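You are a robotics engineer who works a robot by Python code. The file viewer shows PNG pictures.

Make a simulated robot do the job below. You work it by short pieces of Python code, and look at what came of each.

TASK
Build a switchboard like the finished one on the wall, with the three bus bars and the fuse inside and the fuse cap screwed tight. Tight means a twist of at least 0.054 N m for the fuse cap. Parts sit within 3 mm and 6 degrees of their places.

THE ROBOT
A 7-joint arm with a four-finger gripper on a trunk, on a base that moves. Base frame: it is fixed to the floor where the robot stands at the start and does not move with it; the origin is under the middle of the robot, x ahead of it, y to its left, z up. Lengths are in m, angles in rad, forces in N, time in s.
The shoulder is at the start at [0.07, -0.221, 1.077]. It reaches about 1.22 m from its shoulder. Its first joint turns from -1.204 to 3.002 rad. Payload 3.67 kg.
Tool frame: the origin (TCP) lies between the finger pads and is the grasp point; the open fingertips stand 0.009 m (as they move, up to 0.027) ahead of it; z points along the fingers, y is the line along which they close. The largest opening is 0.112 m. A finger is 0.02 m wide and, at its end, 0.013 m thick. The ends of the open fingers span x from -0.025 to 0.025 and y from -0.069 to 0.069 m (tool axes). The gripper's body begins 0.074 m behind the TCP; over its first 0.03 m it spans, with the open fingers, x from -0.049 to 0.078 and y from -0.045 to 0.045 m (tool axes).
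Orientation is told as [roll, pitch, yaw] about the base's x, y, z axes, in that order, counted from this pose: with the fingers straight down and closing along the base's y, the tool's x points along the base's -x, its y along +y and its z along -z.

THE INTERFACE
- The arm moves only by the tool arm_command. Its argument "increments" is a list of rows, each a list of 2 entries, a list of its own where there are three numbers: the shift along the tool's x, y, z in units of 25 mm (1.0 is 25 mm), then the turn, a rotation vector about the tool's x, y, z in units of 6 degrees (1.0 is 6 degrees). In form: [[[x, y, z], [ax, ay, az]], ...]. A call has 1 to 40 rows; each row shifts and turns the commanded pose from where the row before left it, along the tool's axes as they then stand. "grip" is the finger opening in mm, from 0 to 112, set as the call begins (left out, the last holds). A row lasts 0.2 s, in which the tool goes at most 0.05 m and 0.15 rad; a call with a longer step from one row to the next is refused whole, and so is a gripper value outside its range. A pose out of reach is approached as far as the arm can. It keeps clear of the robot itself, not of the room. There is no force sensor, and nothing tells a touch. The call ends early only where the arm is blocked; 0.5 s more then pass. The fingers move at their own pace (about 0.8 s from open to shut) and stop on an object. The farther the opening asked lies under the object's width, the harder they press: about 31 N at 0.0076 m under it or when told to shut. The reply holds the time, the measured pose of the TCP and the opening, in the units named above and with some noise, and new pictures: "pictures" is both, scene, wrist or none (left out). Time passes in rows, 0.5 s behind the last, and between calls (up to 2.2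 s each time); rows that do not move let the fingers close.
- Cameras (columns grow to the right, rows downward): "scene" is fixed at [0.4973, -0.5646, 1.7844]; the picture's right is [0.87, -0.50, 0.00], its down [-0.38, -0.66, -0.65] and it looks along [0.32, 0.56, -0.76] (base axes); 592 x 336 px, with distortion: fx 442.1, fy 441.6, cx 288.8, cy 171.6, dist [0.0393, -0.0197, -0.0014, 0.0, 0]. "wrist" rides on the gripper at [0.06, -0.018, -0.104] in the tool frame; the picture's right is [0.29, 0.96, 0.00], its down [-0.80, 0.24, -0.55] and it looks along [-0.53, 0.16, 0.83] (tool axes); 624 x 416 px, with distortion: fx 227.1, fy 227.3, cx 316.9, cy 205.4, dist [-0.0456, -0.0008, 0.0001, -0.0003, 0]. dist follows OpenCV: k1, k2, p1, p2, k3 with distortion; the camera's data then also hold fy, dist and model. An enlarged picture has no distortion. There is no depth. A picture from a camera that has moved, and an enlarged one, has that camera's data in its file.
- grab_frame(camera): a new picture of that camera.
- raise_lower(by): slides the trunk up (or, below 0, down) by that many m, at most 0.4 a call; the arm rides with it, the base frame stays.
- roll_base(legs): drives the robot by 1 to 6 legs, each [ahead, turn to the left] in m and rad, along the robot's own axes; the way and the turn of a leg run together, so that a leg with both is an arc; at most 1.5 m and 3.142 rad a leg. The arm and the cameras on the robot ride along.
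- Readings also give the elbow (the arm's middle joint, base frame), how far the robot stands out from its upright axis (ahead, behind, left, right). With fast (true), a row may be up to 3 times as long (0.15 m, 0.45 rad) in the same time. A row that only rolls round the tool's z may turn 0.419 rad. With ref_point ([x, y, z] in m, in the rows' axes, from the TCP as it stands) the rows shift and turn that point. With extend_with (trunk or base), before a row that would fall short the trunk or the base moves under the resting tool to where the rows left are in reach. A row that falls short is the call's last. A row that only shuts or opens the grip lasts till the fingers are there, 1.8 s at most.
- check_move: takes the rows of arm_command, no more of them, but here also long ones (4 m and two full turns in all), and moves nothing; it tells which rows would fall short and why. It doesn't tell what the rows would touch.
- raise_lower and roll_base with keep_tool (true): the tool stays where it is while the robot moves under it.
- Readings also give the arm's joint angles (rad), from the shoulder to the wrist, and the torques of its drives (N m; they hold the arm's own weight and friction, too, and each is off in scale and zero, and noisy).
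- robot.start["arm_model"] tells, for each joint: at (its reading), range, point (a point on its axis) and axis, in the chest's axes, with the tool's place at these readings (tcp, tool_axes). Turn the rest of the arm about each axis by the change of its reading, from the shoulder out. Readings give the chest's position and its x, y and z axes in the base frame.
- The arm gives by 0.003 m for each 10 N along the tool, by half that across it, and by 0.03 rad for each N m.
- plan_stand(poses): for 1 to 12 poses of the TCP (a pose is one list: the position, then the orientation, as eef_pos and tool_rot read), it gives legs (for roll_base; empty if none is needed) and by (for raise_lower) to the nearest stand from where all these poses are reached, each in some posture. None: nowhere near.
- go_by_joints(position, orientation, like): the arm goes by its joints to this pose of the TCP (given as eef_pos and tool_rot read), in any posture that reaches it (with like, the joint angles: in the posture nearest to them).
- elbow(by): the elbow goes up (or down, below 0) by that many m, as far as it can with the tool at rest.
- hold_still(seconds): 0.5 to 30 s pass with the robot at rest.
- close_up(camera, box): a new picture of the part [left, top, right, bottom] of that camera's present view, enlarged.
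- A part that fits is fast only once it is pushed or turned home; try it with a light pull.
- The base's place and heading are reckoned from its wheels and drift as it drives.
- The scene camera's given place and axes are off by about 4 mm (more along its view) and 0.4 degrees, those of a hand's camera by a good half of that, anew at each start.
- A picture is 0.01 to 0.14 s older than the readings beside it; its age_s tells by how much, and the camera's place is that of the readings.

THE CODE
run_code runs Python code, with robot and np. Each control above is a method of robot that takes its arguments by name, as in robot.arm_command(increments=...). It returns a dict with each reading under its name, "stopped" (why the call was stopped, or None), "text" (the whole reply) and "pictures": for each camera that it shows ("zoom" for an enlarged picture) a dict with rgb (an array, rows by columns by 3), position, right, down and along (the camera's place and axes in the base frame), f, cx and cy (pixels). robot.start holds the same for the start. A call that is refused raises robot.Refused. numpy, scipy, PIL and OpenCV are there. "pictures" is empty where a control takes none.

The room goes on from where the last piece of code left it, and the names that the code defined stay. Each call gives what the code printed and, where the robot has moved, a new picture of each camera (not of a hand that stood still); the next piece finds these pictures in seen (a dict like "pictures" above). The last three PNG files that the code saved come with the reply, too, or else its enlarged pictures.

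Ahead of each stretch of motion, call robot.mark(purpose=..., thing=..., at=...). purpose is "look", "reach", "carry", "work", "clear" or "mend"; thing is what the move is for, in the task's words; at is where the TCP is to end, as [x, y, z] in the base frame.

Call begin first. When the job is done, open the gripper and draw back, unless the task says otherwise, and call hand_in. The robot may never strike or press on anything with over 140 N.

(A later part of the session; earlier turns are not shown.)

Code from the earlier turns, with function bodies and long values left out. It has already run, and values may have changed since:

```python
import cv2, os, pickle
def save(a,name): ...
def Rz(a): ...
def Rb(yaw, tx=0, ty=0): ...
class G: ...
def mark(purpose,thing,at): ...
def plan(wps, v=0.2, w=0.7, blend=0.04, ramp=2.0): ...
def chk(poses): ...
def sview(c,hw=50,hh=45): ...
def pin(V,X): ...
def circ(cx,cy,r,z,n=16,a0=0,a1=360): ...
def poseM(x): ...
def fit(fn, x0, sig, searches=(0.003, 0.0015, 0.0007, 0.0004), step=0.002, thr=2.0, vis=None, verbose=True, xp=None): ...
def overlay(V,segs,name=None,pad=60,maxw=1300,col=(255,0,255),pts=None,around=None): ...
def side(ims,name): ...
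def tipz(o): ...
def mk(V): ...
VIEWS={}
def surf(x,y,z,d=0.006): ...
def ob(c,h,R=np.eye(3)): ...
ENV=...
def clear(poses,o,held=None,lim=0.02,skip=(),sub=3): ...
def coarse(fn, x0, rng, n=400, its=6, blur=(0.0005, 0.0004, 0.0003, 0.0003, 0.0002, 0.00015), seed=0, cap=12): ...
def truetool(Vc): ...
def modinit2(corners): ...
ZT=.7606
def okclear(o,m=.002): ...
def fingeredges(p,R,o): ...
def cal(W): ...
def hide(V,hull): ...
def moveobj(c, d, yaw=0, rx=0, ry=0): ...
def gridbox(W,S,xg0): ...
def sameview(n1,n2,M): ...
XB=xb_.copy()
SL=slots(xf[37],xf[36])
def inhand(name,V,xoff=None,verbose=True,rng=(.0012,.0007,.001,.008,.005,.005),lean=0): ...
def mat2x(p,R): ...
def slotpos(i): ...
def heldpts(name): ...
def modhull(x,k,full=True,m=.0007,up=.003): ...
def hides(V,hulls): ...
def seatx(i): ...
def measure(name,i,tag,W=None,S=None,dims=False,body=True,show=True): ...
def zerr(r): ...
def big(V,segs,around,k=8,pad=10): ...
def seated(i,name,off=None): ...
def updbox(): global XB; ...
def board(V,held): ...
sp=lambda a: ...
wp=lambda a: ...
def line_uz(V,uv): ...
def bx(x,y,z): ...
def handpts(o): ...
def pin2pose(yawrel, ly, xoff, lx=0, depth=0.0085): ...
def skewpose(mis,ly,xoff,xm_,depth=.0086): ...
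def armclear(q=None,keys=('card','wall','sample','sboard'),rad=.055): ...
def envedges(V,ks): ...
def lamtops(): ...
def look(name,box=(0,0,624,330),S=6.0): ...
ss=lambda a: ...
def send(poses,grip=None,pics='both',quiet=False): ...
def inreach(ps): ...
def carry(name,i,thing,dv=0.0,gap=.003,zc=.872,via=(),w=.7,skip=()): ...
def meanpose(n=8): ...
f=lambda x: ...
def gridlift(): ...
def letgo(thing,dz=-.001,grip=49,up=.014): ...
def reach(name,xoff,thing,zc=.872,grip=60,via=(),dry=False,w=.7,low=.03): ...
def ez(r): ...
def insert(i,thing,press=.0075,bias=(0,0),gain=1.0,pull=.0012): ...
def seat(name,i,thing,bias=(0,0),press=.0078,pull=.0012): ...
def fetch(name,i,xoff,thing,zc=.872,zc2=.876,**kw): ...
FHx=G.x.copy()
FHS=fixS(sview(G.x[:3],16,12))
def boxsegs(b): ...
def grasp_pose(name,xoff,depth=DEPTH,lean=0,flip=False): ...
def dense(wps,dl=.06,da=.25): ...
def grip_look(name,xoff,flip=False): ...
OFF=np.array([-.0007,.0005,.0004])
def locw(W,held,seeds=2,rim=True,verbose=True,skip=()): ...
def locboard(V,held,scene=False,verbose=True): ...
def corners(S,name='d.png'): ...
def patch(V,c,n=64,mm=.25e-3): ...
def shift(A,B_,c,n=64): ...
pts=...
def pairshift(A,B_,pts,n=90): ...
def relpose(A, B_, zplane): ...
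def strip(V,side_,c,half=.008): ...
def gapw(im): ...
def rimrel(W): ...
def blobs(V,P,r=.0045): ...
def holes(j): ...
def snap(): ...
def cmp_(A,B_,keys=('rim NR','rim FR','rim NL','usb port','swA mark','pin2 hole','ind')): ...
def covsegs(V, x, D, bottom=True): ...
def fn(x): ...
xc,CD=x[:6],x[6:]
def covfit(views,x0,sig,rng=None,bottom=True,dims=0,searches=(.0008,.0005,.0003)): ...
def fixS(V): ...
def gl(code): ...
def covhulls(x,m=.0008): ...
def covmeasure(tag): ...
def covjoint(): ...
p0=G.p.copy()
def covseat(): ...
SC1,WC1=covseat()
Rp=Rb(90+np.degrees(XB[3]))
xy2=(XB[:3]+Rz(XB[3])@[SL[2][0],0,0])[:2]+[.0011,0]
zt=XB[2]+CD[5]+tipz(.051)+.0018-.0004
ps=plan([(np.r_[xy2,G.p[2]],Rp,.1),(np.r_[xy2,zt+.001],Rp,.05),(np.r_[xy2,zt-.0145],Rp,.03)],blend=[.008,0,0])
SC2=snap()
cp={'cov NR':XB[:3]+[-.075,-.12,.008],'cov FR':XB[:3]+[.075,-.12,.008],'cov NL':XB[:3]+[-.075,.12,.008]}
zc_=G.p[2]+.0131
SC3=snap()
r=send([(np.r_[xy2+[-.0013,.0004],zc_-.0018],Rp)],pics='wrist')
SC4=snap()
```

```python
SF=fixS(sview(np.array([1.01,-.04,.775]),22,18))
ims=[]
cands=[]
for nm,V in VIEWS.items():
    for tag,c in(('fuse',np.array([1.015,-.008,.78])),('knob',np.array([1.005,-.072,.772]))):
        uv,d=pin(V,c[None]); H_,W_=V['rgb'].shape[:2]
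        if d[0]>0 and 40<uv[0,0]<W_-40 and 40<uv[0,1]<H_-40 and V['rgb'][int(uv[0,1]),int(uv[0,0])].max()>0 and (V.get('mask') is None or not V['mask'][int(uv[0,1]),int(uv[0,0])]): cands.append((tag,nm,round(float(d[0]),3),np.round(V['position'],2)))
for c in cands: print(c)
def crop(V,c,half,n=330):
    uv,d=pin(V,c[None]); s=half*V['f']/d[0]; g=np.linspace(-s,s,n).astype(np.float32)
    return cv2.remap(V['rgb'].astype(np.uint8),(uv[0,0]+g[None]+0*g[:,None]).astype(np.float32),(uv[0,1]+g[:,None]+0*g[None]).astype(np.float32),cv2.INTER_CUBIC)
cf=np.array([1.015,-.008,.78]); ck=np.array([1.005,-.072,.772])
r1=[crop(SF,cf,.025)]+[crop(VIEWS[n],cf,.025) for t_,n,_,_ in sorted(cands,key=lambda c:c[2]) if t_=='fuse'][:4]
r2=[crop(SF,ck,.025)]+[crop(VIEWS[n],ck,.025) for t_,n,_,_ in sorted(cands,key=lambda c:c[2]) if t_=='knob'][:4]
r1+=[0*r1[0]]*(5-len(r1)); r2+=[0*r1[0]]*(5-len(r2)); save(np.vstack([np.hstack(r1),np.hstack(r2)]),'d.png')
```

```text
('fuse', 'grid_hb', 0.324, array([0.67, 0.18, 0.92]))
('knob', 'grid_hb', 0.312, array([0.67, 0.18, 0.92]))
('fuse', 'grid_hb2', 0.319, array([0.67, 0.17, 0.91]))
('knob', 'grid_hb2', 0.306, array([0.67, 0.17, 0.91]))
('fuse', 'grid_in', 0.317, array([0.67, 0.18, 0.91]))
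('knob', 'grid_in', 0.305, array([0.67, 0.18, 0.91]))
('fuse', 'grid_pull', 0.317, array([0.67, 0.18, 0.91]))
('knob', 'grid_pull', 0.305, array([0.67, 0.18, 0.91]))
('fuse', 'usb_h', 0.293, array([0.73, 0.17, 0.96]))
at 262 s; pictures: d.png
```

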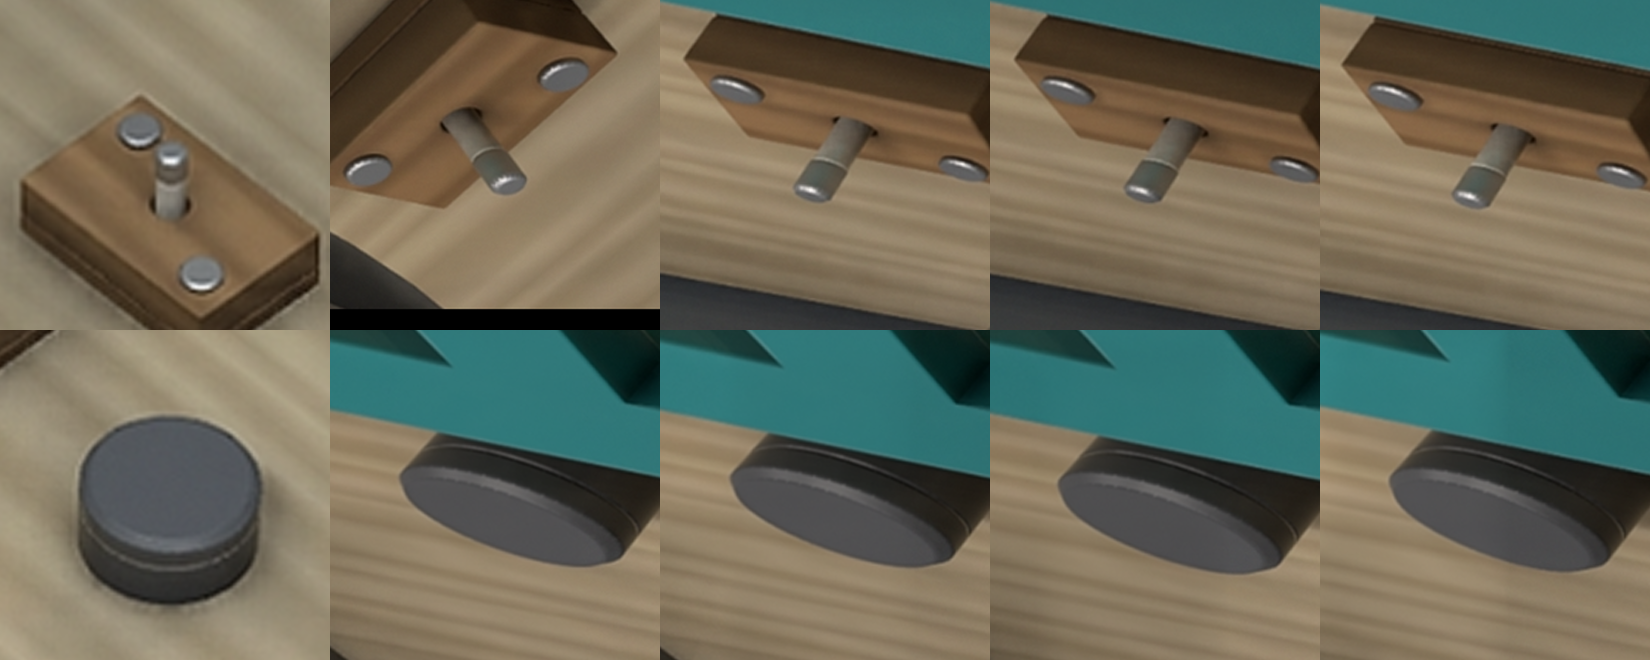

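```python
def uncrop(V,c,half,px,n=330):
    uv,d=pin(V,c[None]); s=half*V['f']/d[0]; return uv[0]+(np.array(px)/(n-1)*2-1)*s
def tri2(obs):
    A=np.zeros((3,3)); b=np.zeros(3)
    for V,uv in obs:
        d=V['right']*(uv[0]-V['cx'])/V['f']+V['down']*(uv[1]-V['cy'])/V['f']+V['along']; d/=np.linalg.norm(d); M=np.eye(3)-np.outer(d,d); A+=M; b+=M@V['position']
    X=np.linalg.solve(A,b); return X,[round(float(np.linalg.norm(pin(V,X[None])[0][0]-uv)*pin(V,X[None])[1][0]/V['f']*1000),2) for V,uv in obs]
nf=[n for t_,n,_,_ in sorted(cands,key=lambda c:c[2]) if t_=='fuse'][:4]; nk=[n for t_,n,_,_ in sorted(cands,key=lambda c:c[2]) if t_=='knob'][:4]; print(nf,nk)
Vs=[SF,VIEWS[nf[0]],VIEWS[nf[1]]]
ftop=tri2([(V,uncrop(V,cf,.025,px)) for V,px in zip(Vs,[(173,154),(178,182),(155,192)])]); fhole=tri2([(V,uncrop(V,cf,.025,px)) for V,px in zip(Vs,[(171,207),(132,120),(196,128)])]); print(ftop,fhole)
ktop=tri2([(V,uncrop(V,ck,.025,px)) for V,px in zip([SF,VIEWS[nk[0]]],[(171,151),(180,190)])]); print(ktop)
def cylsegs(V,c,r,h,Rm=np.eye(3),top=True,bot=True,sides=True,trim=.0006,n=16):
    e=Rm.T@(V['position']-c); a0=np.arctan2(e[1],e[0]); da=np.arccos(np.clip(r/max(np.hypot(*e[:2]),1e-6),-1,1)); s=[]
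    if top: s+=circ(0,0,r,0,n)
    if sides: s+=[[(r*np.cos(a),r*np.sin(a),-trim),(r*np.cos(a),r*np.sin(a),-h+trim)] for a in(a0-da,a0+da)]
    if bot: s+=circ(0,0,r,-h,n//2,np.degrees(a0-da),np.degrees(a0+da))
    return np.array(s,float)@Rm.T+c
# knob on the table, scene camera
fn=lambda x:[(SF,cylsegs(SF,x[:3],x[3],x[2]-ZT,top=False)),(SF,np.array(circ(x[0],x[1],x[3],x[2]-.001,10,np.degrees(np.arctan2(x[1]-SF['position'][1],x[0]-SF['position'][0]))-85,np.degrees(np.arctan2(x[1]-SF['position'][1],x[0]-SF['position'][0]))+85)))]
xk=coarse(fn,np.r_[ktop[0],.0137],[.001,.001,.001,.0004]); xk=fit(fn,xk,[.001,.001,.001,.0005],searches=(.0008,.0005),step=.001); print('knob',xk*1000,'h',(xk[2]-ZT)*1000); o=fn(xk)
ims=[overlay(SF,np.r_[o[0][1],o[1][1]],maxw=420,pad=15)]
# collar, seen in the hand while the holder hovered
V=VIEWS['fh_hc']; pm,Rm=poseM(FHx)
fn=lambda x:[(dict(V,mask=None),np.array(circ(x[0],x[1],x[3],x[2],20)+circ(x[0],x[1],x[4],x[2],16))@Rm.T+pm),(dict(FHS,mask=None),np.array(circ(x[0],x[1],x[4],x[2],16))@Rm.T+pm)]
xl=coarse(fn,np.array([0,0,.004,.0046,.003]),[.0003,.0003,.001,.0003,.0003]); xl=fit(fn,xl,[.0003,.0003,.001,.0003,.0003],searches=(.0003,.0002),step=.0005); print('collar',xl*1000); o=fn(xl)
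ims+=[overlay(*o[0],maxw=600,pad=45),overlay(*o[1],maxw=420,pad=15)]
side(ims,'d.png')
```

```text
['usb_h', 'grid_in', 'grid_pull', 'grid_hb2'] ['grid_in', 'grid_pull', 'grid_hb2', 'grid_hb']
(array([ 1.0162, -0.0085,  0.7829]), [0.74, 0.57, 1.22]) (array([ 1.016 , -0.0085,  0.7717]), [1.07, 0.41, 1.4])
(array([ 1.0078, -0.0707,  0.7733]), [1.01, 1.13])
  n [62, 40] med px [0.09, 0.07]
knob [1006.7053  -71.4469  773.6674   13.8696] h 13.067363027190805
  n [56, 48] med px [0.61, 0.23]
collar [ 0.146  -0.0031  2.3417  4.1569  4.0074]
at 262 s; pictures: d.png
```

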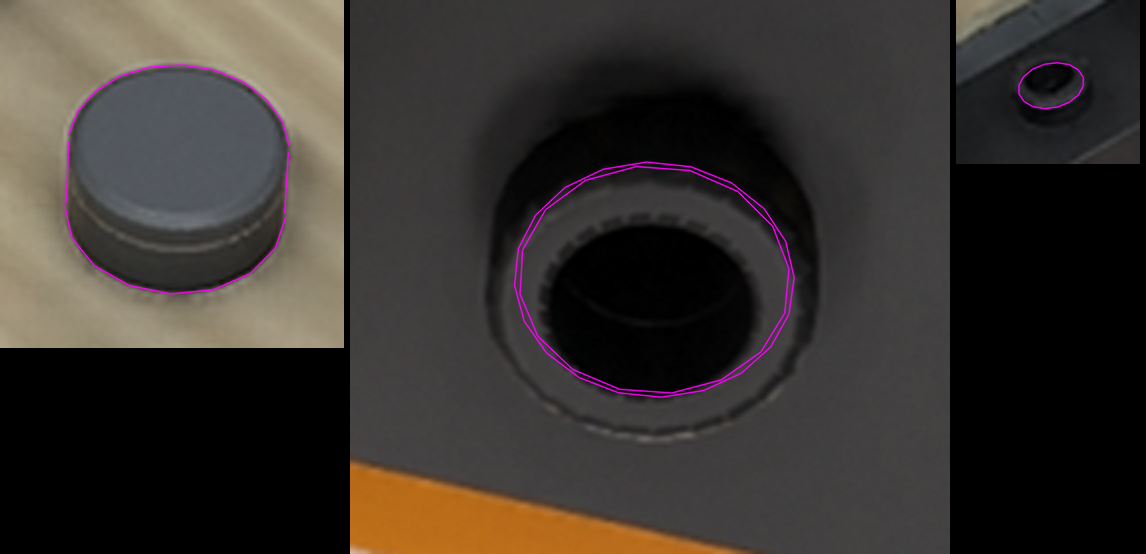

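```python
Wn=look('cover_pressed',(330,0,560,260)); Wn,_=locw(Wn,[],rim=False,seeds=1); Sn=snap()
c0=slotpos(11)+[.0003,.0002,.009]
fn=lambda x:[(V,cylsegs(V,x[:3],x[3],x[2]-slotpos(11)[2]+.0004,top=False)) for V in(Wn,Sn)]+[(V,np.array(circ(x[0],x[1],x[3],x[2]-.0007,10,np.degrees(np.arctan2(x[1]-V['position'][1],x[0]-V['position'][0]))-80,np.degrees(np.arctan2(x[1]-V['position'][1],x[0]-V['position'][0]))+80))) for V in(Wn,Sn)]
xs_=coarse(fn,np.r_[c0,.003],[.0004,.0004,.001,.0002]); xs_=fit(fn,xs_,[.0005,.0005,.001,.0003],searches=(.0005,.0003),step=.0006); print('shaft',(xs_[:3]-slotpos(11))*1000+[0,0,.4],xs_[3]*1000); o=fn(xs_)
side([overlay(Wn,np.r_[o[0][1],o[2][1]],maxw=500,pad=60),overlay(Sn,np.r_[o[1][1],o[3][1]],maxw=400,pad=25)],'d.png')
ENV['knob']=ob(np.r_[xk[:2],ZT+.0065],(.014,.014,.0066)); ENV['fuse']=ob([1.016,-.0085,.777],(.003,.003,.006)); ENV['fblock']=ob([1.016,-.0085,.767],(.014,.021,.0065))
Tk=np.r_[xk[:2],xk[2]-.008+tipz(.026)+.0018]; Rk=Rb(0)
ps=plan([(np.r_[G.p[:2],.862],G.R,.15),(np.array([.93,.03,.86]),Rb(30)),(np.r_[Tk[:2],.84],Rk),(Tk+[0,0,.018],Rk,.13),(Tk-OFF,Rk,.055)],blend=[.015,.06,.025,0,0])
o=clear(ps,.042,lim=.04); chk(ps); print(ENV['card'],ENV['sample'],ENV['sboard'])
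```

```text
locw [ 0.42  1.52  0.28  1.71 -2.45  1.55] 317 374 0.62
  n [34, 34, 10, 10] med px [0.28, 0.15, 0.07, 0.15]
shaft [ 0.5275 -0.2619  9.3463] 2.935930107837748
clearance {'hand:box': (7.1, 0), 'hand:seat4': (9.0, 0), 'hand:seat3': (-2.2, 0), 'hand:seat2': (-2.2, 0), 'hand:seat9': (8.1, 0), 'hand:seat10': (8.4, 0), 'hand:seat11': (8.8, 0), 'hand:shaft': (28.3, 0), 'hand:seat12': (31.7, 2), 'hand:seat8': (13.0, 0), 'hand:seat1': (9.5, 0), 'hand:seat7': (33.2, 0), 'hand:seat0': (32.1, 0), 'hand:cover': (-0.9, 0), 'hand:seat5': (18.4, 5), 'hand:fuse': (25.6, 14), 'hand:knob': (6.5, 16), 'hand:fblock': (7.7, 15), 'hand:table': (5.5, 16)} of 17
every row is in reach
(array([ 1.0186, -0.371 ,  0.8947]), array([0.002 , 0.2115, 0.153 ]), array([[ 0.8643,  0.    ,  0.503 ],
       [ 0.    ,  1.    ,  0.    ],
       [-0.503 ,  0.    ,  0.8643]])) (array([1.0883, 0.196 , 0.9363]), array([0.028, 0.127, 0.082]), array([[ 0.9511,  0.    ,  0.309 ],
       [ 0.    ,  1.    ,  0.    ],
       [-0.309 ,  0.    ,  0.9511]])) (array([1.1201, 0.196 , 0.947 ]), array([0.006, 0.15 , 0.125]), array([[ 0.9511,  0.    ,  0.309 ],
       [ 0.    ,  1.    ,  0.    ],
       [-0.309 ,  0.    ,  0.9511]]))
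at 262 s; pictures: scene, wrist, d.png
```

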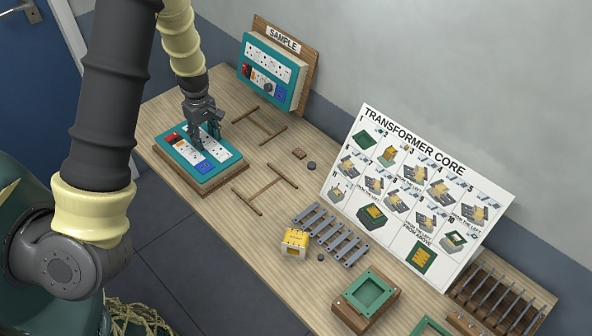

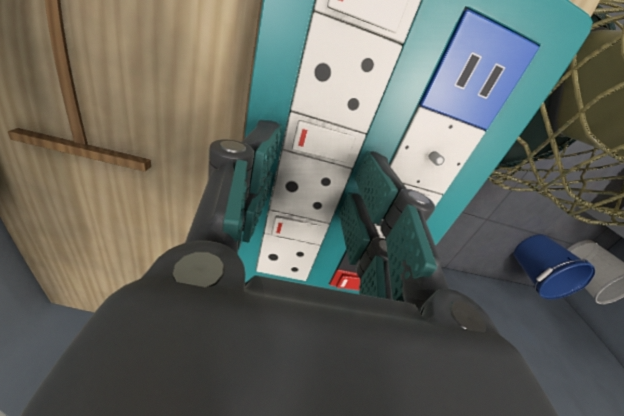

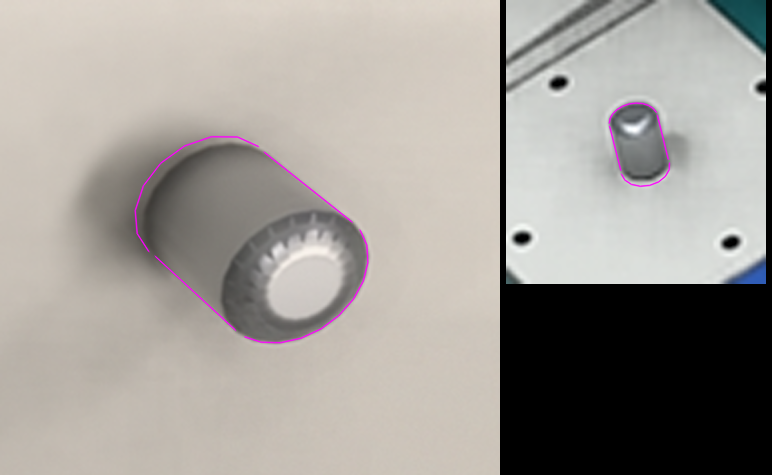

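```python
mark('clear','cover',G.p+[0,0,.016]); r=send([(G.p+[0,0,z],G.R) for z in(.002,.008,.017)],pics='none',quiet=True)
SC5=snap(); cmp_(SC4,SC5,keys=list(cp)+['usb port','swA mark','ind'])
ps=plan([(np.r_[G.p[:2],.864],G.R,.15),(np.array([.93,.03,.86]),Rb(30)),(np.r_[Tk[:2],.84],Rk),(Tk+[0,0,.018]-OFF,Rk,.13),(Tk-OFF,Rk,.055)],blend=[.015,.06,.025,0,0])
o=clear(ps,.042,lim=.012); okclear(o,.004); inreach(ps)
mark('reach','knob',Tk); r=send(ps,grip=42)
def discfit(V,c0,r0,h,dr=0,rng=.0015,bev=.001,mask=True):
    # a round part seen from above: the far rim, the two flanks, and the near rim of its top face
    V=V if mask else dict(V,mask=None)
    def fn(x):
        a0=np.degrees(np.arctan2(x[1]-V['position'][1],x[0]-V['position'][0]))
        return [(V,np.r_[np.array(circ(x[0],x[1],x[3],x[2]-bev*.7,16,a0-88,a0+88)),cylsegs(V,x[:3]-[0,0,bev],x[3],h-bev,top=False)])]
    x=coarse(fn,np.r_[c0,r0],[rng,rng,rng*.7,0]); x=fit(fn,x,[.001,.001,.001,dr],searches=(.0005,.0003),step=.0008); return x,fn(x)
W=look('knob_h0',(200,60,450,290)); p,R=truetool(W)
x,o=discfit(W,xk[:3],xk[3],.0131); print(x*1000,'in hand',R.T@(x[:3]-p)*1000,'tool-cmd',(p-G.p)*1000)
save(overlay(*o[0],maxw=800,pad=120),'d.png')
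```

```text
cov NR [-0.01  0.02] 1.0
   cov FR [-0.02  0.02] 1.0
   cov NL [0.   0.03] 1.0
   usb port [-0.01  0.02] 1.0
   swA mark [-0.01  0.04] 1.0
   ind [-0.01  0.01] 1.0
clearance {'hand:knob': (6.5, 15), 'hand:fblock': (7.9, 15), 'hand:table': (5.5, 16)} of 17
t 267.2 stop None p [1006.9  -70.9  794. ] err [-0.5  1.1 -0. ] rot err [-0.17 -0.23 -0.06] open 41.9
  q [ 2.42  0.31 -0.38  1.88  0.06 -0.48  0.03] tau [ 42.84 -16.94  -1.3   -9.99   0.1    0.08  -0.03] chest z 1.0777
  by cam: err [-0.59  0.04  0.66] rot [-0.32 -0.16 -0.07]
  n [114] med px [0.44]
[1008.5186  -71.4182  771.705    13.8696] in hand [-2.4366  1.2175 22.9562] tool-cmd [-1.3872 -0.5561  0.6592]
at 267 s; pictures: scene, wrist, d.png
```

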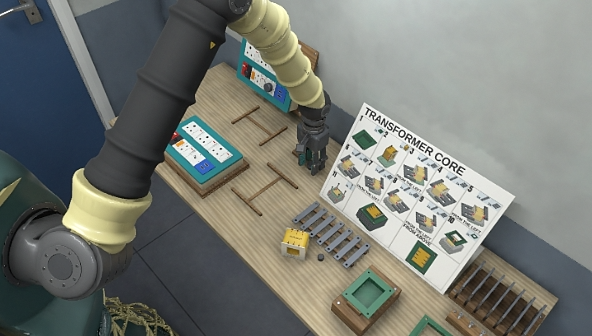

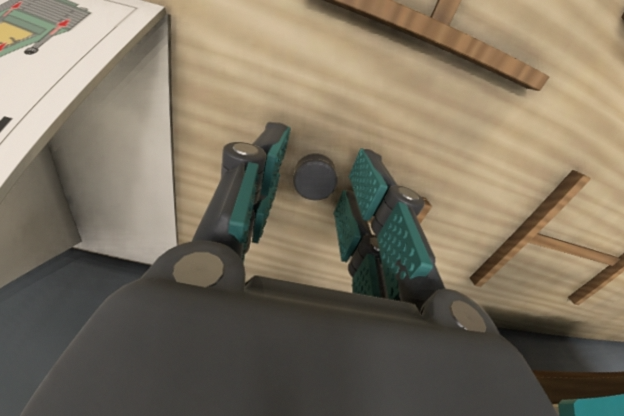

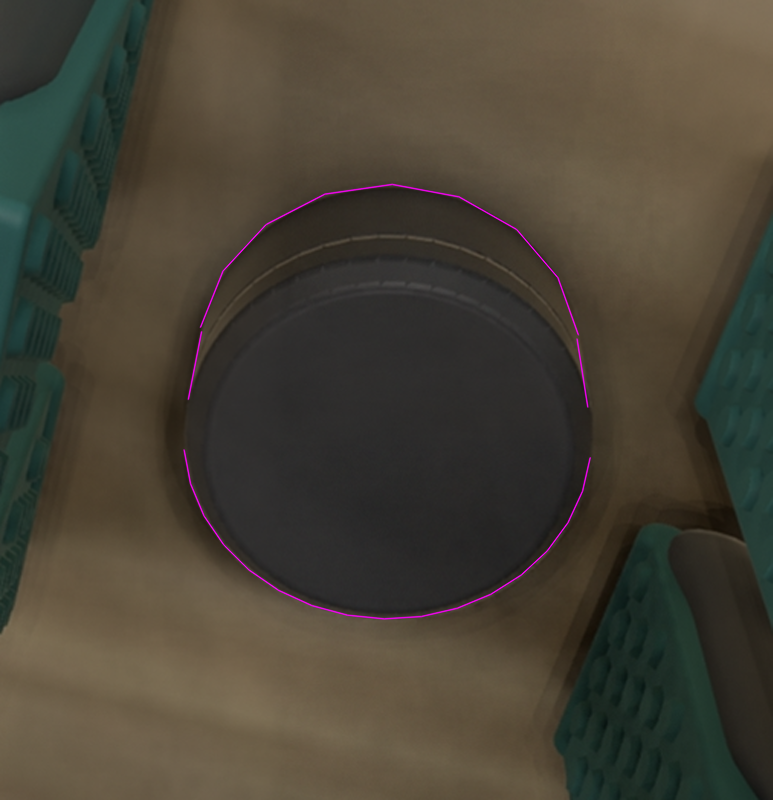

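```python
def disc(V,c,r,h,bev=.001,Rm=np.eye(3),bot=True):
    e=Rm.T@(c-V['position']); a0=np.degrees(np.arctan2(e[1],e[0]))
    return np.r_[np.array(circ(0,0,r,-bev*.8,20,a0-88,a0+88))@Rm.T+c,cylsegs(V,c-Rm@[0,0,bev],r,h-bev,Rm,top=False,bot=bot,n=24)]
fn=lambda x:[(W,disc(W,np.r_[x[:2],ZT+x[2]],x[3],x[2]))]
y=fit(fn,np.r_[x[0]-.001,x[1],.0131,.01365],[.001,.001,.001,.0005],searches=(.0005,.0003),step=.0008); print(y*1000); KH,KR=y[2],y[3]
h=R.T@(np.r_[y[:2],ZT+KH]-p); print(h*1000)
r=send([(G.p+R@[h[0],h[1],0],G.R)],pics='none',quiet=True)
r=send([(G.p,G.R)],grip=0,pics='wrist'); assert .02<r['opening']<.029
W=look('knob_g',(200,60,450,290)); p,R=truetool(W)
fn=lambda x:[(dict(W,mask=None),disc(W,x[:3],KR,KH))]
x0=p+R@[0,0,h[2]]; x=coarse(fn,x0,[.001,.0003,.0003]); x=fit(fn,x,[.001,.001,.0003],searches=(.0004,.0003),step=.0008,xp=x0); G.hp=R.T@(x-p); G.hR=R.T; print('in hand',G.hp*1000)
save(overlay(*fn(x)[0],maxw=800,pad=120),'d.png')
```

```text
n [102] med px [0.41]
[1007.7132  -71.6053   12.6108   13.7546]
[-1.6355  1.0209 21.4492]
t 268.2 stop None p [1007.1  -72.5  794.3] err [-2.  -1.6  0.3] rot err [-0.17 -0.23 -0.06] open 26.1
  q [ 2.42  0.31 -0.38  1.87  0.06 -0.49  0.03] tau [ 43.98 -16.5   -1.64  -9.51   0.13  -0.05  -0.15] chest z 1.0779
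  by cam: err [-0.65 -1.93  0.16] rot [-0.26 -0.13 -0.13]
  n [80] med px [0.41]
in hand [ 0.3139 -0.0137 21.4337]
at 268 s; pictures: scene, wrist, d.png
```

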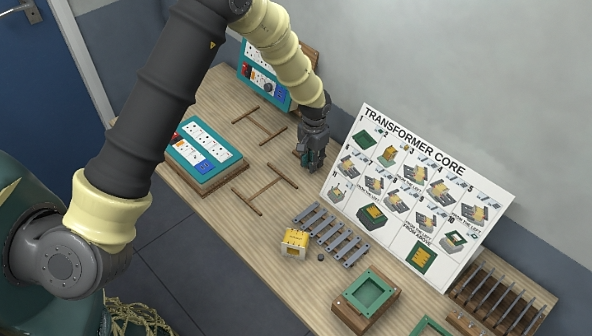

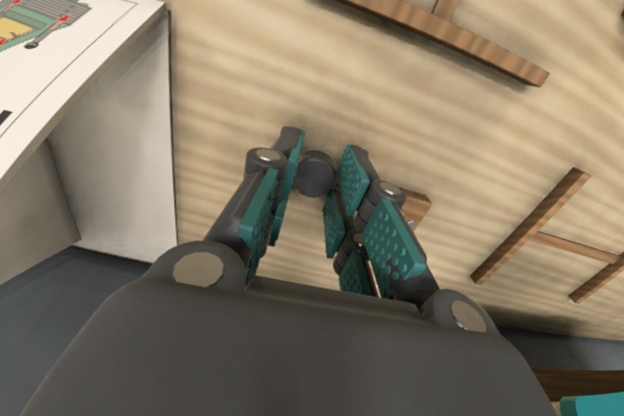

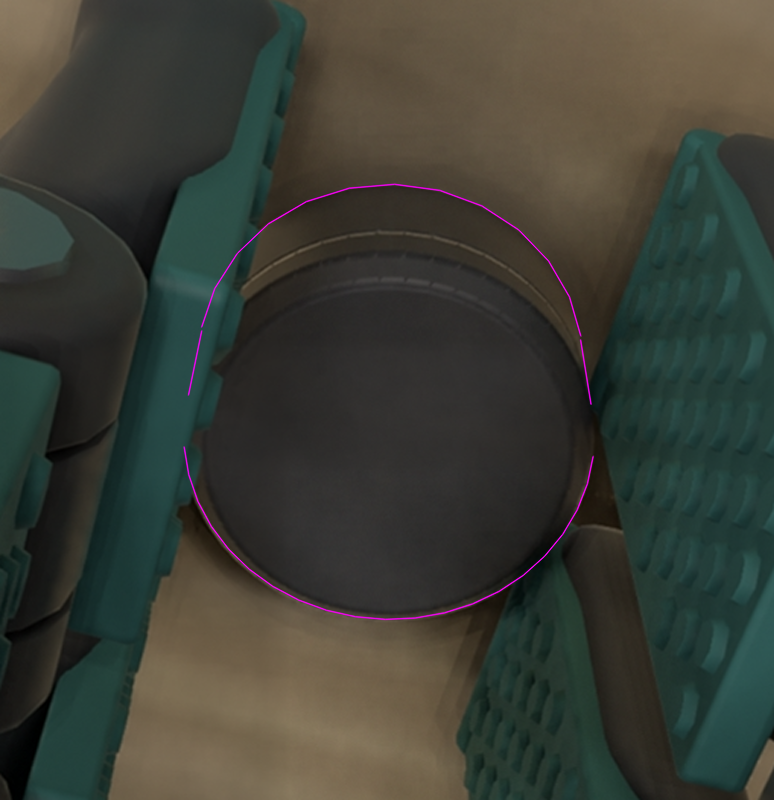

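```python
DOT=[np.array(d) for d in([.017,0,0],[0,.017,0],[-.017,0,0],[0,-.017,0])]
cd=slotpos(11); Rx=Rz(XB[3])
dots=blobs(Wn,[cd+Rx@d for d in DOT],.003); print('dots',(dots[:,:2]-cd[:2])*1000,dots[:,2]*1000,'mean',(dots[:,:2].mean(0)-cd[:2])*1000)
DREL=dots[:,:2]-dots[:,:2].mean(0)
ENV.pop('knob'); ENV['shaft']=ob(cd+[0,0,.0045],(.003,.003,.0045)); ZSH=cd[2]+.009
KP=surf((-.0138,.0138),(-.0138,.0138),(0,KH),.004); KP=KP[np.hypot(KP[:,0],KP[:,1])<.0145]+G.hp
Rk=Rb(0,0,0); Hk=np.r_[cd[:2]+[.0004,0],ZSH+.003+KH]-Rk@G.hp-np.array([-.0008,.0002,.0003])
ps=plan([(np.r_[G.p[:2],.862],G.R,.15),(np.r_[Hk[:2],.876],Rk),(Hk,Rk,.05)],blend=[.035,.008,0])
o=clear(ps,.026,KP,lim=.012); okclear({k:v for k,v in o.items() if v[1]>0},.002); inreach(ps)
mark('carry','knob',Hk); r=send(ps)
def roundhull(c,r,h,m=.0008): 
    a=np.linspace(0,2*np.pi,24,endpoint=False); return np.array([c+[(r+m)*np.cos(t),(r+m)*np.sin(t),z] for t in a for z in(m,-h-m)])
def knobmeasure(tag):
    W=look(tag,(60,0,600,300)); p,R=truetool(W)
    fn=lambda x:[(dict(W,mask=None),disc(W,x[:3],KR,KH))]; x0=p+R@G.hp
    x=fit(fn,x0,[.0005,.0005,.0002],searches=(.0004,.0003),step=.0008); hp=R.T@(x-p); print('in hand',hp*1000)
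    Wc,B=locw(W,[roundhull(x,KR,KH)],rim=False); p,R=truetool(Wc); top=p+R@hp; foot=top+R@[0,0,KH]
    d=blobs(Wc,[cd+Rx@DOT[2]],.003); c=d[0,:2]-DREL[2]; print('dot radius',d[0,2]*1000,'shaft-slot',(c-cd[:2])*1000)
    print('tool-cmd',(p-G.p)*1000,'foot-shaft',(foot[:2]-c)*1000,'foot over shaft top',(foot[2]-ZSH)*1000,'tilt',np.degrees(R[:2,2]))
    S=snap(); Sc,_=locw(S,[roundhull(top,KR,KH)],rim=False,seeds=1,verbose=False) if False else (S,None)
    side([overlay(Wc,np.r_[disc(Wc,top,KR,KH),B[0][1]],around=np.array([cd+[-.04,-.05,0],cd+[.04,.05,0],cd+[-.04,.05,0],cd+[.04,-.05,0]]),maxw=900,pad=10),overlay(Sc,np.r_[disc(Sc,top,KR,KH),cylsegs(Sc,np.r_[c,ZSH],.003,.009)],maxw=700,pad=40)],'d.png')
    G.foot=foot; G.c=c; G.tool=(p,R); G.Wc=Wc
knobmeasure('knob_h')
```

```text
dots [[ 18.0957  -0.2079]
 [  0.2157  17.9086]
 [-17.9001   0.0021]
 [ -0.0318 -18.1337]] [1.1517 1.1444 1.1459 1.1491] mean [ 0.0949 -0.1077]
clearance {'hand:table': (8.6, 0), 'held:table': (3.3, 0), 'held:shaft': (2.7, 13)} of 14
t 271.5 stop None p [749.  160.3 859.5] err [-2.3  1.2 -0.6] rot err [-0.17 -0.23 -0.06] open 26.1
  q [ 2.65 -0.13  0.    2.29  0.3  -0.37  0.34] tau [35.04  2.74 -2.62 -8.22  0.03  0.16 -0.08] chest z 1.0779
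  by cam: err [-3.05 -0.16 -0.75] rot [-0.3  -0.14 -0.12]
  n [80] med px [0.27]
in hand [ 0.3141 -0.0694 21.4356]
locw [ 2.04  1.17  0.08  0.41  1.77 -0.07] 400 457 0.52
locw [ 2.04  1.18  0.08  0.4   1.77 -0.07] 400 457 0.52
dot radius 1.1577496770769358 shaft-slot [0.3292 0.1899]
tool-cmd [-1.8357  0.4232 -0.6887] foot-shaft [-0.9419 -0.1867] foot over shaft top 2.0108954877340324 tilt [ 0.0396 -0.2776]
at 271 s; pictures: scene, wrist, d.png
```

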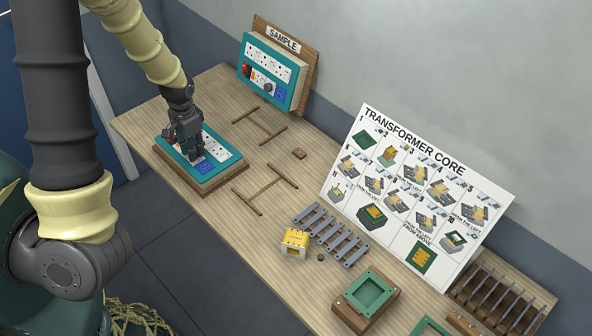

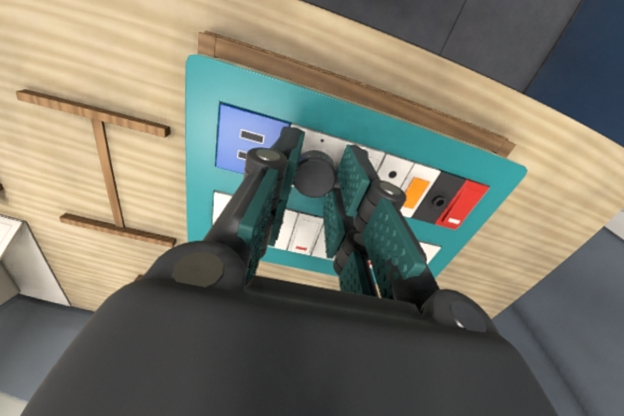

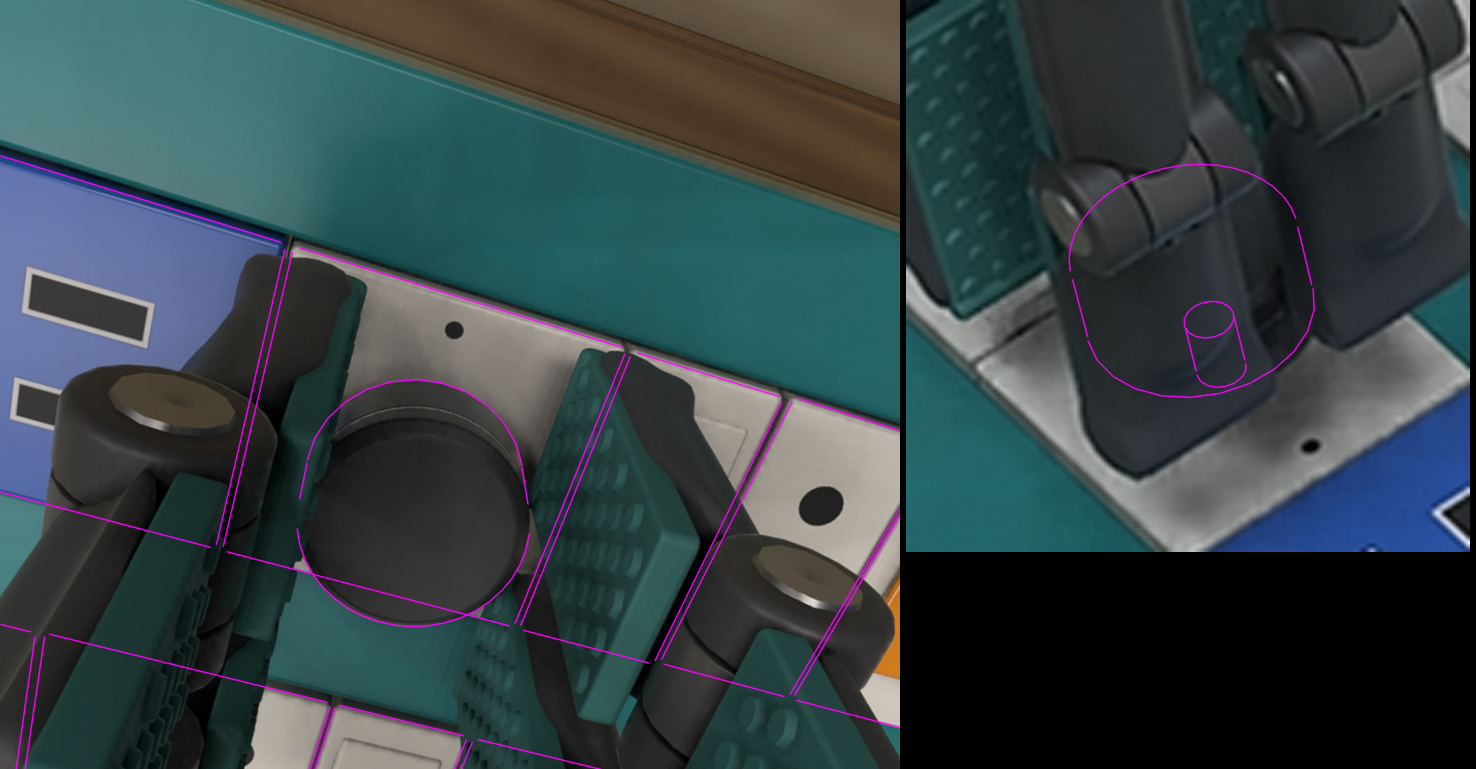

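```python
eh=ez(G.r); gap=G.foot[2]-ZSH; pn=G.p+[.0008,.00015,0]; zs=pn[2]-gap-.009
mark('work','knob',np.r_[pn[:2],zs])
r=send([(pn-[0,0,z],G.R) for z in(.0004,gap-.0004,gap+.0012,gap+.0035)],pics='wrist'); print('entry lag',(ez(r)-eh)*1000)
knobmeasure('knob_e')
```

```text
t 272.7 stop None p [750.2 159.7 855.3] err [-1.9  0.5  0.7] rot err [-0.17 -0.11 -0.06] open 26.1
  q [ 2.64 -0.13  0.    2.29  0.3  -0.36  0.34] tau [35.32  2.96 -2.46 -8.42  0.25  0.24 -0.1 ] chest z 1.0779
  by cam: err [-1.46 -0.53 -0.92] rot [-0.23 -0.05 -0.06]
entry lag 0.5711053294904511
  n [76] med px [0.31]
in hand [ 0.3144 -0.0599 21.416 ]
locw [ 1.37  1.69  0.2  -0.41  4.19  0.49] 347 425 0.56
locw [1.36 1.27 0.57 0.09 6.06 0.67] 358 446 0.67
dot radius 1.1649763910099864 shaft-slot [0.9474 0.0861]
tool-cmd [-1.0252  0.144  -0.3995] foot-shaft [-0.1499 -0.1697] foot over shaft top -3.189765721421156 tilt [-0.2975 -0.2215]
at 273 s; pictures: scene, wrist, d.png
```

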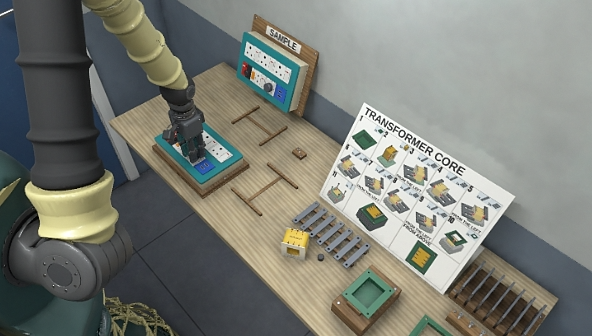

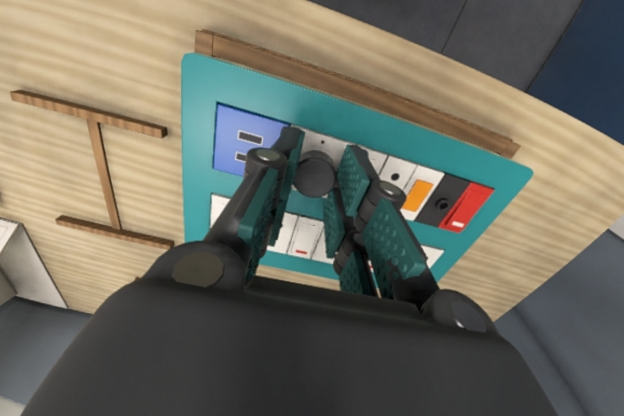

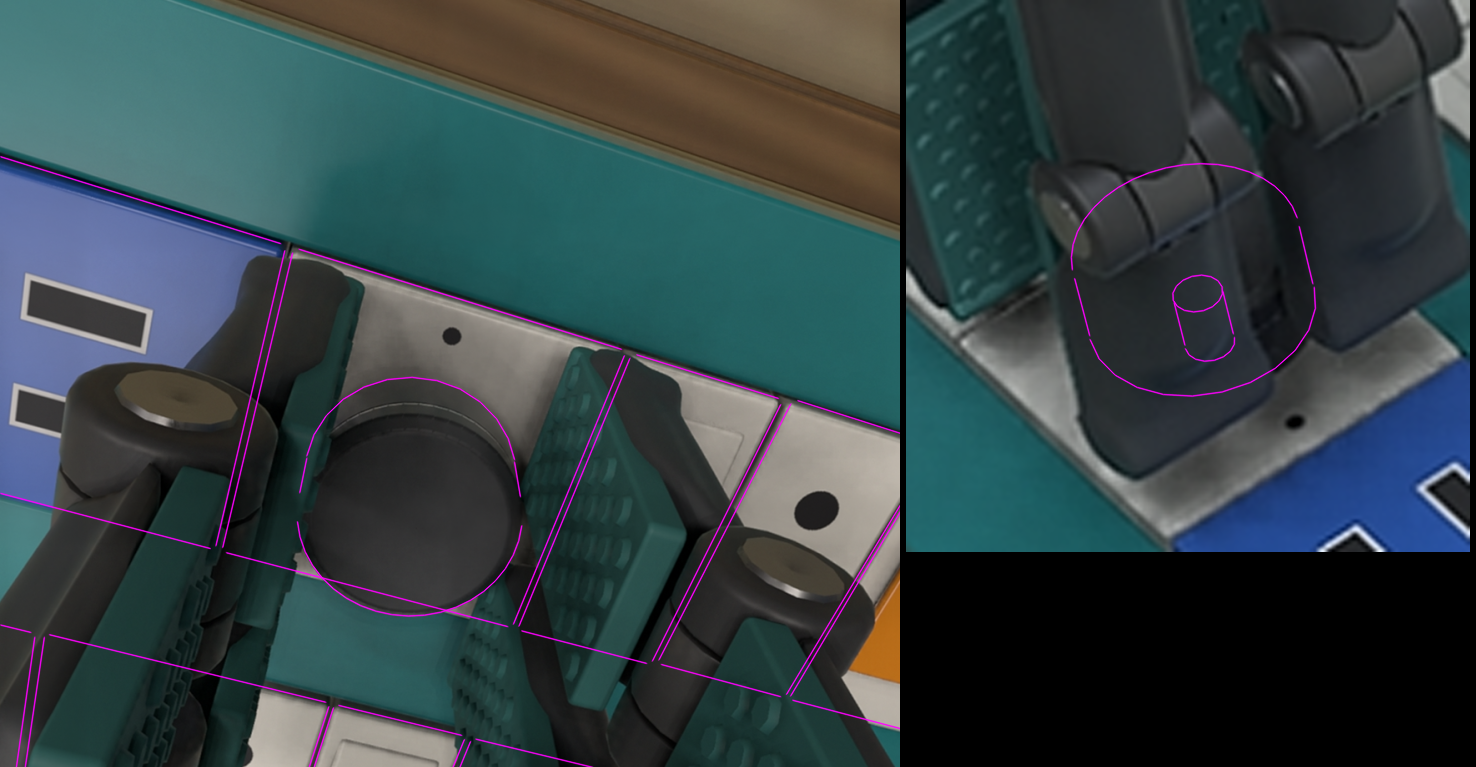

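```python
xy=G.p[:2].copy(); zs=G.p[2]-(.009+G.foot[2]-ZSH)
r=send([(np.r_[xy,z],G.R) for z in(zs+.001,zs-.004,zs-.0085)],pics='wrist'); print('press lag',(ez(r)+.0003)*1000)
knobmeasure('knob_p'); SK1=snap(); zs=G.tool[0][2]+.0005; print('neutral',zs)
r=send([(np.r_[xy,z],G.R) for z in(zs-.003,zs+.0016)]); 
knobmeasure('knob_q'); SK2=snap()
pairshift(VIEWS['knob_p'],VIEWS['knob_q'],{'usb':slotpos(12)+[-.006,0,0],'pin2':slotpos(9)+[-.0095,0,0],'dot':cd+[-.018,0,0],'fh':slotpos(7),'jig':XB[:3]+[-.088,-.13,-.026]},n=80)
cmp_(SK1,SK2,keys=list(cp)+['usb port'])
```

```text
t 273.5 stop None p [750.7 160.1 850.7] err [-1.4  0.9 10.4] rot err [-0.12 -0.46 -0.18] open 26.1
  q [ 2.63 -0.12  0.    2.29  0.3  -0.35  0.34] tau [20.7   1.43 -0.45 -4.35  0.4   0.85 -0.08] chest z 1.0780
  by cam: err [-1.32  0.11 10.79] rot [-0.07 -0.38 -0.02]
press lag 10.895928902490503
  n [78] med px [0.3]
in hand [ 0.3385 -0.0486 21.3256]
locw [ 0.32  0.86 -1.15 -0.92  2.95 -1.59] 390 449 0.46
locw [ 0.33  1.12 -1.6  -0.12  0.35 -1.73] 335 450 0.7
dot radius 1.1670236708596349 shaft-slot [0.6768 0.3475]
tool-cmd [-1.8535  0.3359  9.6086] foot-shaft [-0.4321 -0.1704] foot over shaft top -7.404613012768291 tilt [ 0.2076 -0.1258]
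neutral 0.8504021223412633
t 274.4 stop None p [751.3 159.5 851.9] err [-0.7  0.3 -0.1] rot err [-0.17 -0.23 -0.12] open 26.1
  q [ 2.64 -0.12  0.    2.29  0.3  -0.36  0.34] tau [35.91  2.2  -2.56 -7.42  0.1   0.31 -0.03] chest z 1.0772
  by cam: err [-0.88  0.51 -0.89] rot [-0.18 -0.17  0.06]
  n [82] med px [0.35]
in hand [ 0.3965 -0.0605 21.2857]
locw [ 0.97  0.28  0.67  1.61  6.52 -1.12] 362 447 0.69
locw [ 0.97  0.26  0.66  1.77  6.52 -1.02] 363 450 0.69
dot radius 1.1815865291282535 shaft-slot [2.0384 0.4669]
tool-cmd [-0.8362  0.1961 -0.274 ] foot-shaft [-1.0779 -0.4155] foot over shaft top -5.538387624117291 tilt [-0.2039 -0.081 ]
   usb px [ 5.8 -6.2] 1mm down = [ 2.3 -3. ] 0.96
   pin2 px [-5.6 -6.5] 1mm down = [-2.6 -3.9] 0.96
   dot px [ 0.9 -2.2] 1mm down = [-0.3 -3.1] 0.97
   fh px [-6.2 -9.8] 1mm down = [-3.8 -4.5] 0.99
   jig px [10.1  1.7] 1mm down = [4.6 1.3] 1.0
   cov NR [0.04 0.07] 1.0
   cov FR [0.05 0.06] 1.0
   cov NL [0.07 0.07] 1.0
   usb port [0.08 0.1 ] 1.0
at 274 s; pictures: scene, wrist, d.png
```

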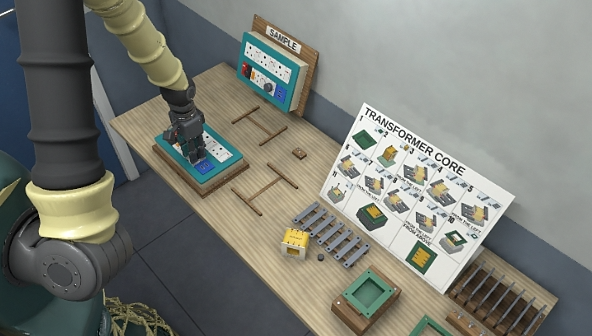

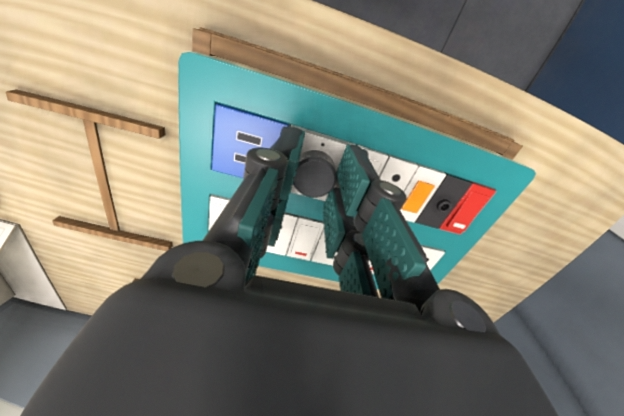

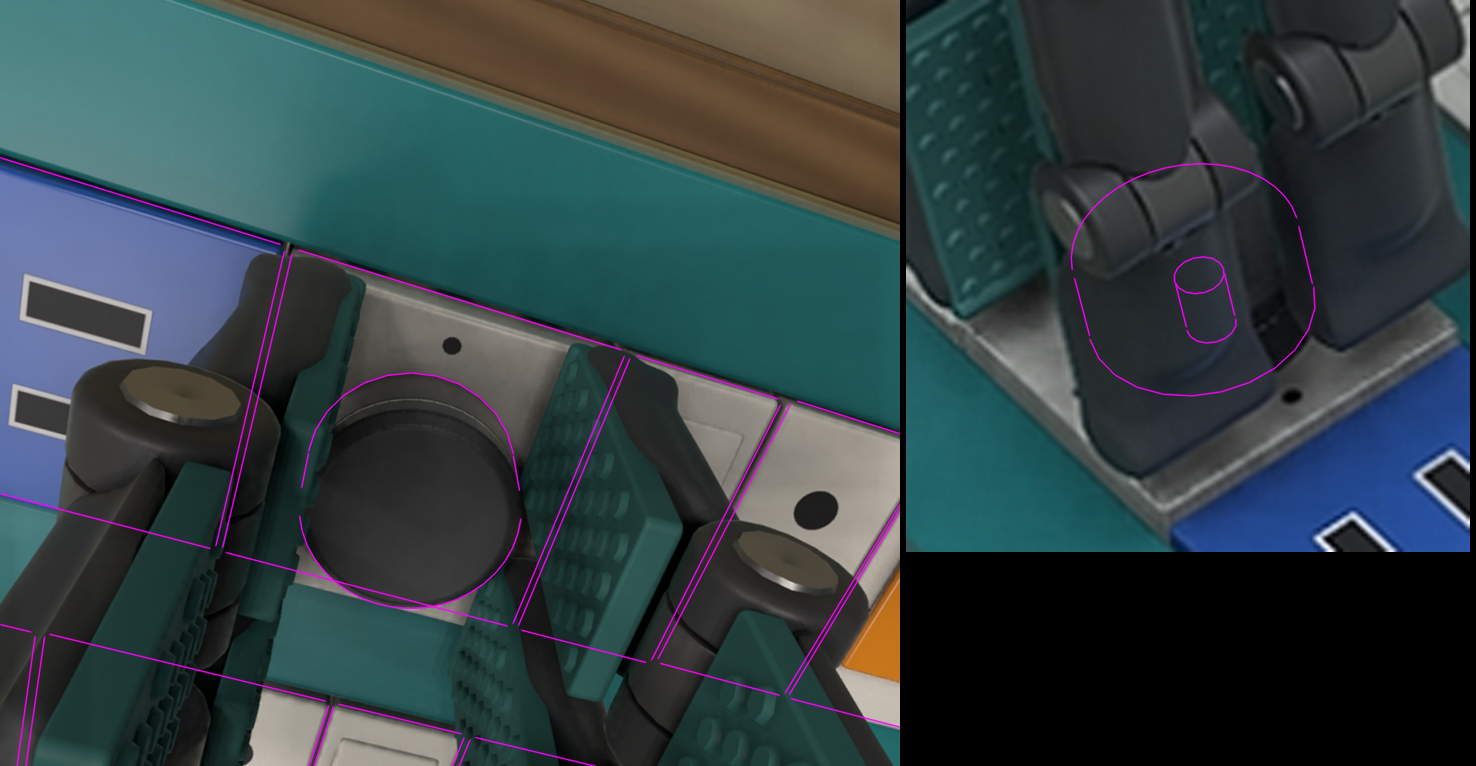

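```python
FEAT={}
for j in(0,2,4): FEAT[j]=([np.r_[SL[j][:2],0]+d for d in([.0105,0,0],[-.0075,.0085,0],[-.0075,-.0085,0])],.0055)
FEAT[9]=([np.r_[SL[9][:2],0]+d for d in([.0095,0,0],[-.0095,0,0])],.005)
FEAT[11]=([np.r_[SL[11][:2],0]+d for d in([.018,0,0],[0,.018,0],[-.018,0,0],[0,-.018,0])],.0035)
def feats(V,js):
    out={}
    for j in js:
        for k_,q in enumerate(FEAT[j][0]):
            c=XB[:3]+Rz(XB[3])@q+[0,0,.01]; uv,d=pin(V,c[None]); H_,W_=V['rgb'].shape[:2]
            if d[0]<.03 or not(60<uv[0,0]<W_-60 and 60<uv[0,1]<H_-60): continue
            try: b=blobs(V,[c],FEAT[j][1])[0]
            except Exception: continue
            want={0:(4.23,3.2,3.2),2:(4.23,3.2,3.2),4:(4.23,3.2,3.2),9:(3.2,3.2),11:(1.15,)*4}[j][k_]
            if abs(b[2]*1000/want-1)<.06: out[j,k_]=pin(V,np.r_[b[:2],c[2]][None])[0][0]
    return out
order={'sockA_in':[4],'swB_h':[4],'swB_in':[4],'sockB_h':[4],'sockB_in':[4,2],'pin2_h':[4,2],'pin2_in':[4,2],'swD_h':[4,2,9],'swD_in':[4,2,9],'dim_h':[4,2,9],'dim_in':[4,2,9,11],'usb_h':[4,2,9,11],'usb_in':[4,2,9,11],'usb_in2':[4,2,9,11],'ind_h':[4,2,9,11],'swC_h':[4,2,9,11],'swC_in':[4,2,9,11],'sockC_h':[4,2,9,11],'sockC_mid':[4,2,9,11],'sockC_re':[0,4,2,9,11],'sockC_in':[0,4,2,9,11],'cover_pressed':[0,4,2,9,11],'cover_seat':[4,2,9,11],'knob_h':[9,11],'knob_e':[9,11],'knob_p':[9,11],'knob_q':[9,11]}
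OBS={nm:feats(VIEWS[nm],js) for nm,js in order.items()}
for nm in OBS: print(nm,sorted(OBS[nm]))
save(overlay(SK2,np.zeros((1,2,3))+slotpos(11),around=np.array([slotpos(11)]*2),pad=130,maxw=900),'d.png')
```

```text
sockA_in [(4, 0), (4, 1), (4, 2)]
swB_h [(4, 0), (4, 2)]
swB_in [(4, 0), (4, 1), (4, 2)]
sockB_h [(4, 0), (4, 1), (4, 2)]
sockB_in [(2, 0), (2, 1), (2, 2), (4, 0), (4, 1), (4, 2)]
pin2_h [(2, 0), (2, 1), (2, 2)]
pin2_in [(2, 0), (2, 1), (2, 2)]
swD_h [(2, 0), (2, 1), (2, 2), (4, 1), (9, 0), (9, 1)]
swD_in [(2, 0), (2, 1), (2, 2), (9, 0), (9, 1)]
dim_h [(2, 0), (2, 1), (2, 2), (4, 2), (9, 0), (9, 1)]
dim_in [(2, 0), (2, 1), (2, 2), (4, 1), (9, 0), (9, 1), (11, 0), (11, 1), (11, 2), (11, 3)]
usb_h [(2, 0), (2, 1), (2, 2), (4, 0), (4, 1), (4, 2), (11, 0), (11, 1), (11, 2), (11, 3)]
usb_in [(2, 1), (2, 2), (4, 0), (4, 1), (4, 2), (11, 0), (11, 1), (11, 2), (11, 3)]
usb_in2 [(2, 0), (2, 1), (2, 2), (4, 0), (4, 1), (4, 2), (11, 0), (11, 1), (11, 2), (11, 3)]
ind_h [(2, 2), (4, 1), (11, 0), (11, 1), (11, 2), (11, 3)]
swC_h [(2, 0), (2, 2), (4, 0), (4, 1), (9, 1)]
swC_in [(2, 0), (2, 1), (2, 2), (9, 1)]
sockC_h [(2, 0), (2, 1), (2, 2), (9, 0), (9, 1), (11, 0), (11, 1), (11, 2), (11, 3)]
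sockC_mid [(2, 0), (2, 1), (2, 2), (9, 0), (9, 1), (11, 0), (11, 1)]
sockC_re [(0, 0), (0, 1), (0, 2), (2, 0), (2, 1), (2, 2), (9, 0), (9, 1), (11, 1)]
sockC_in [(0, 0), (0, 1), (0, 2), (2, 0), (2, 1), (2, 2), (9, 0), (9, 1), (11, 1)]
cover_pressed [(4, 1), (4, 2), (11, 0), (11, 1), (11, 2), (11, 3)]
cover_seat [(2, 0), (4, 0), (4, 2)]
knob_h [(9, 1), (11, 2)]
knob_e [(9, 0), (9, 1)]
knob_p [(9, 0), (9, 1)]
knob_q [(9, 0), (9, 1)]
at 274 s; pictures: d.png
```

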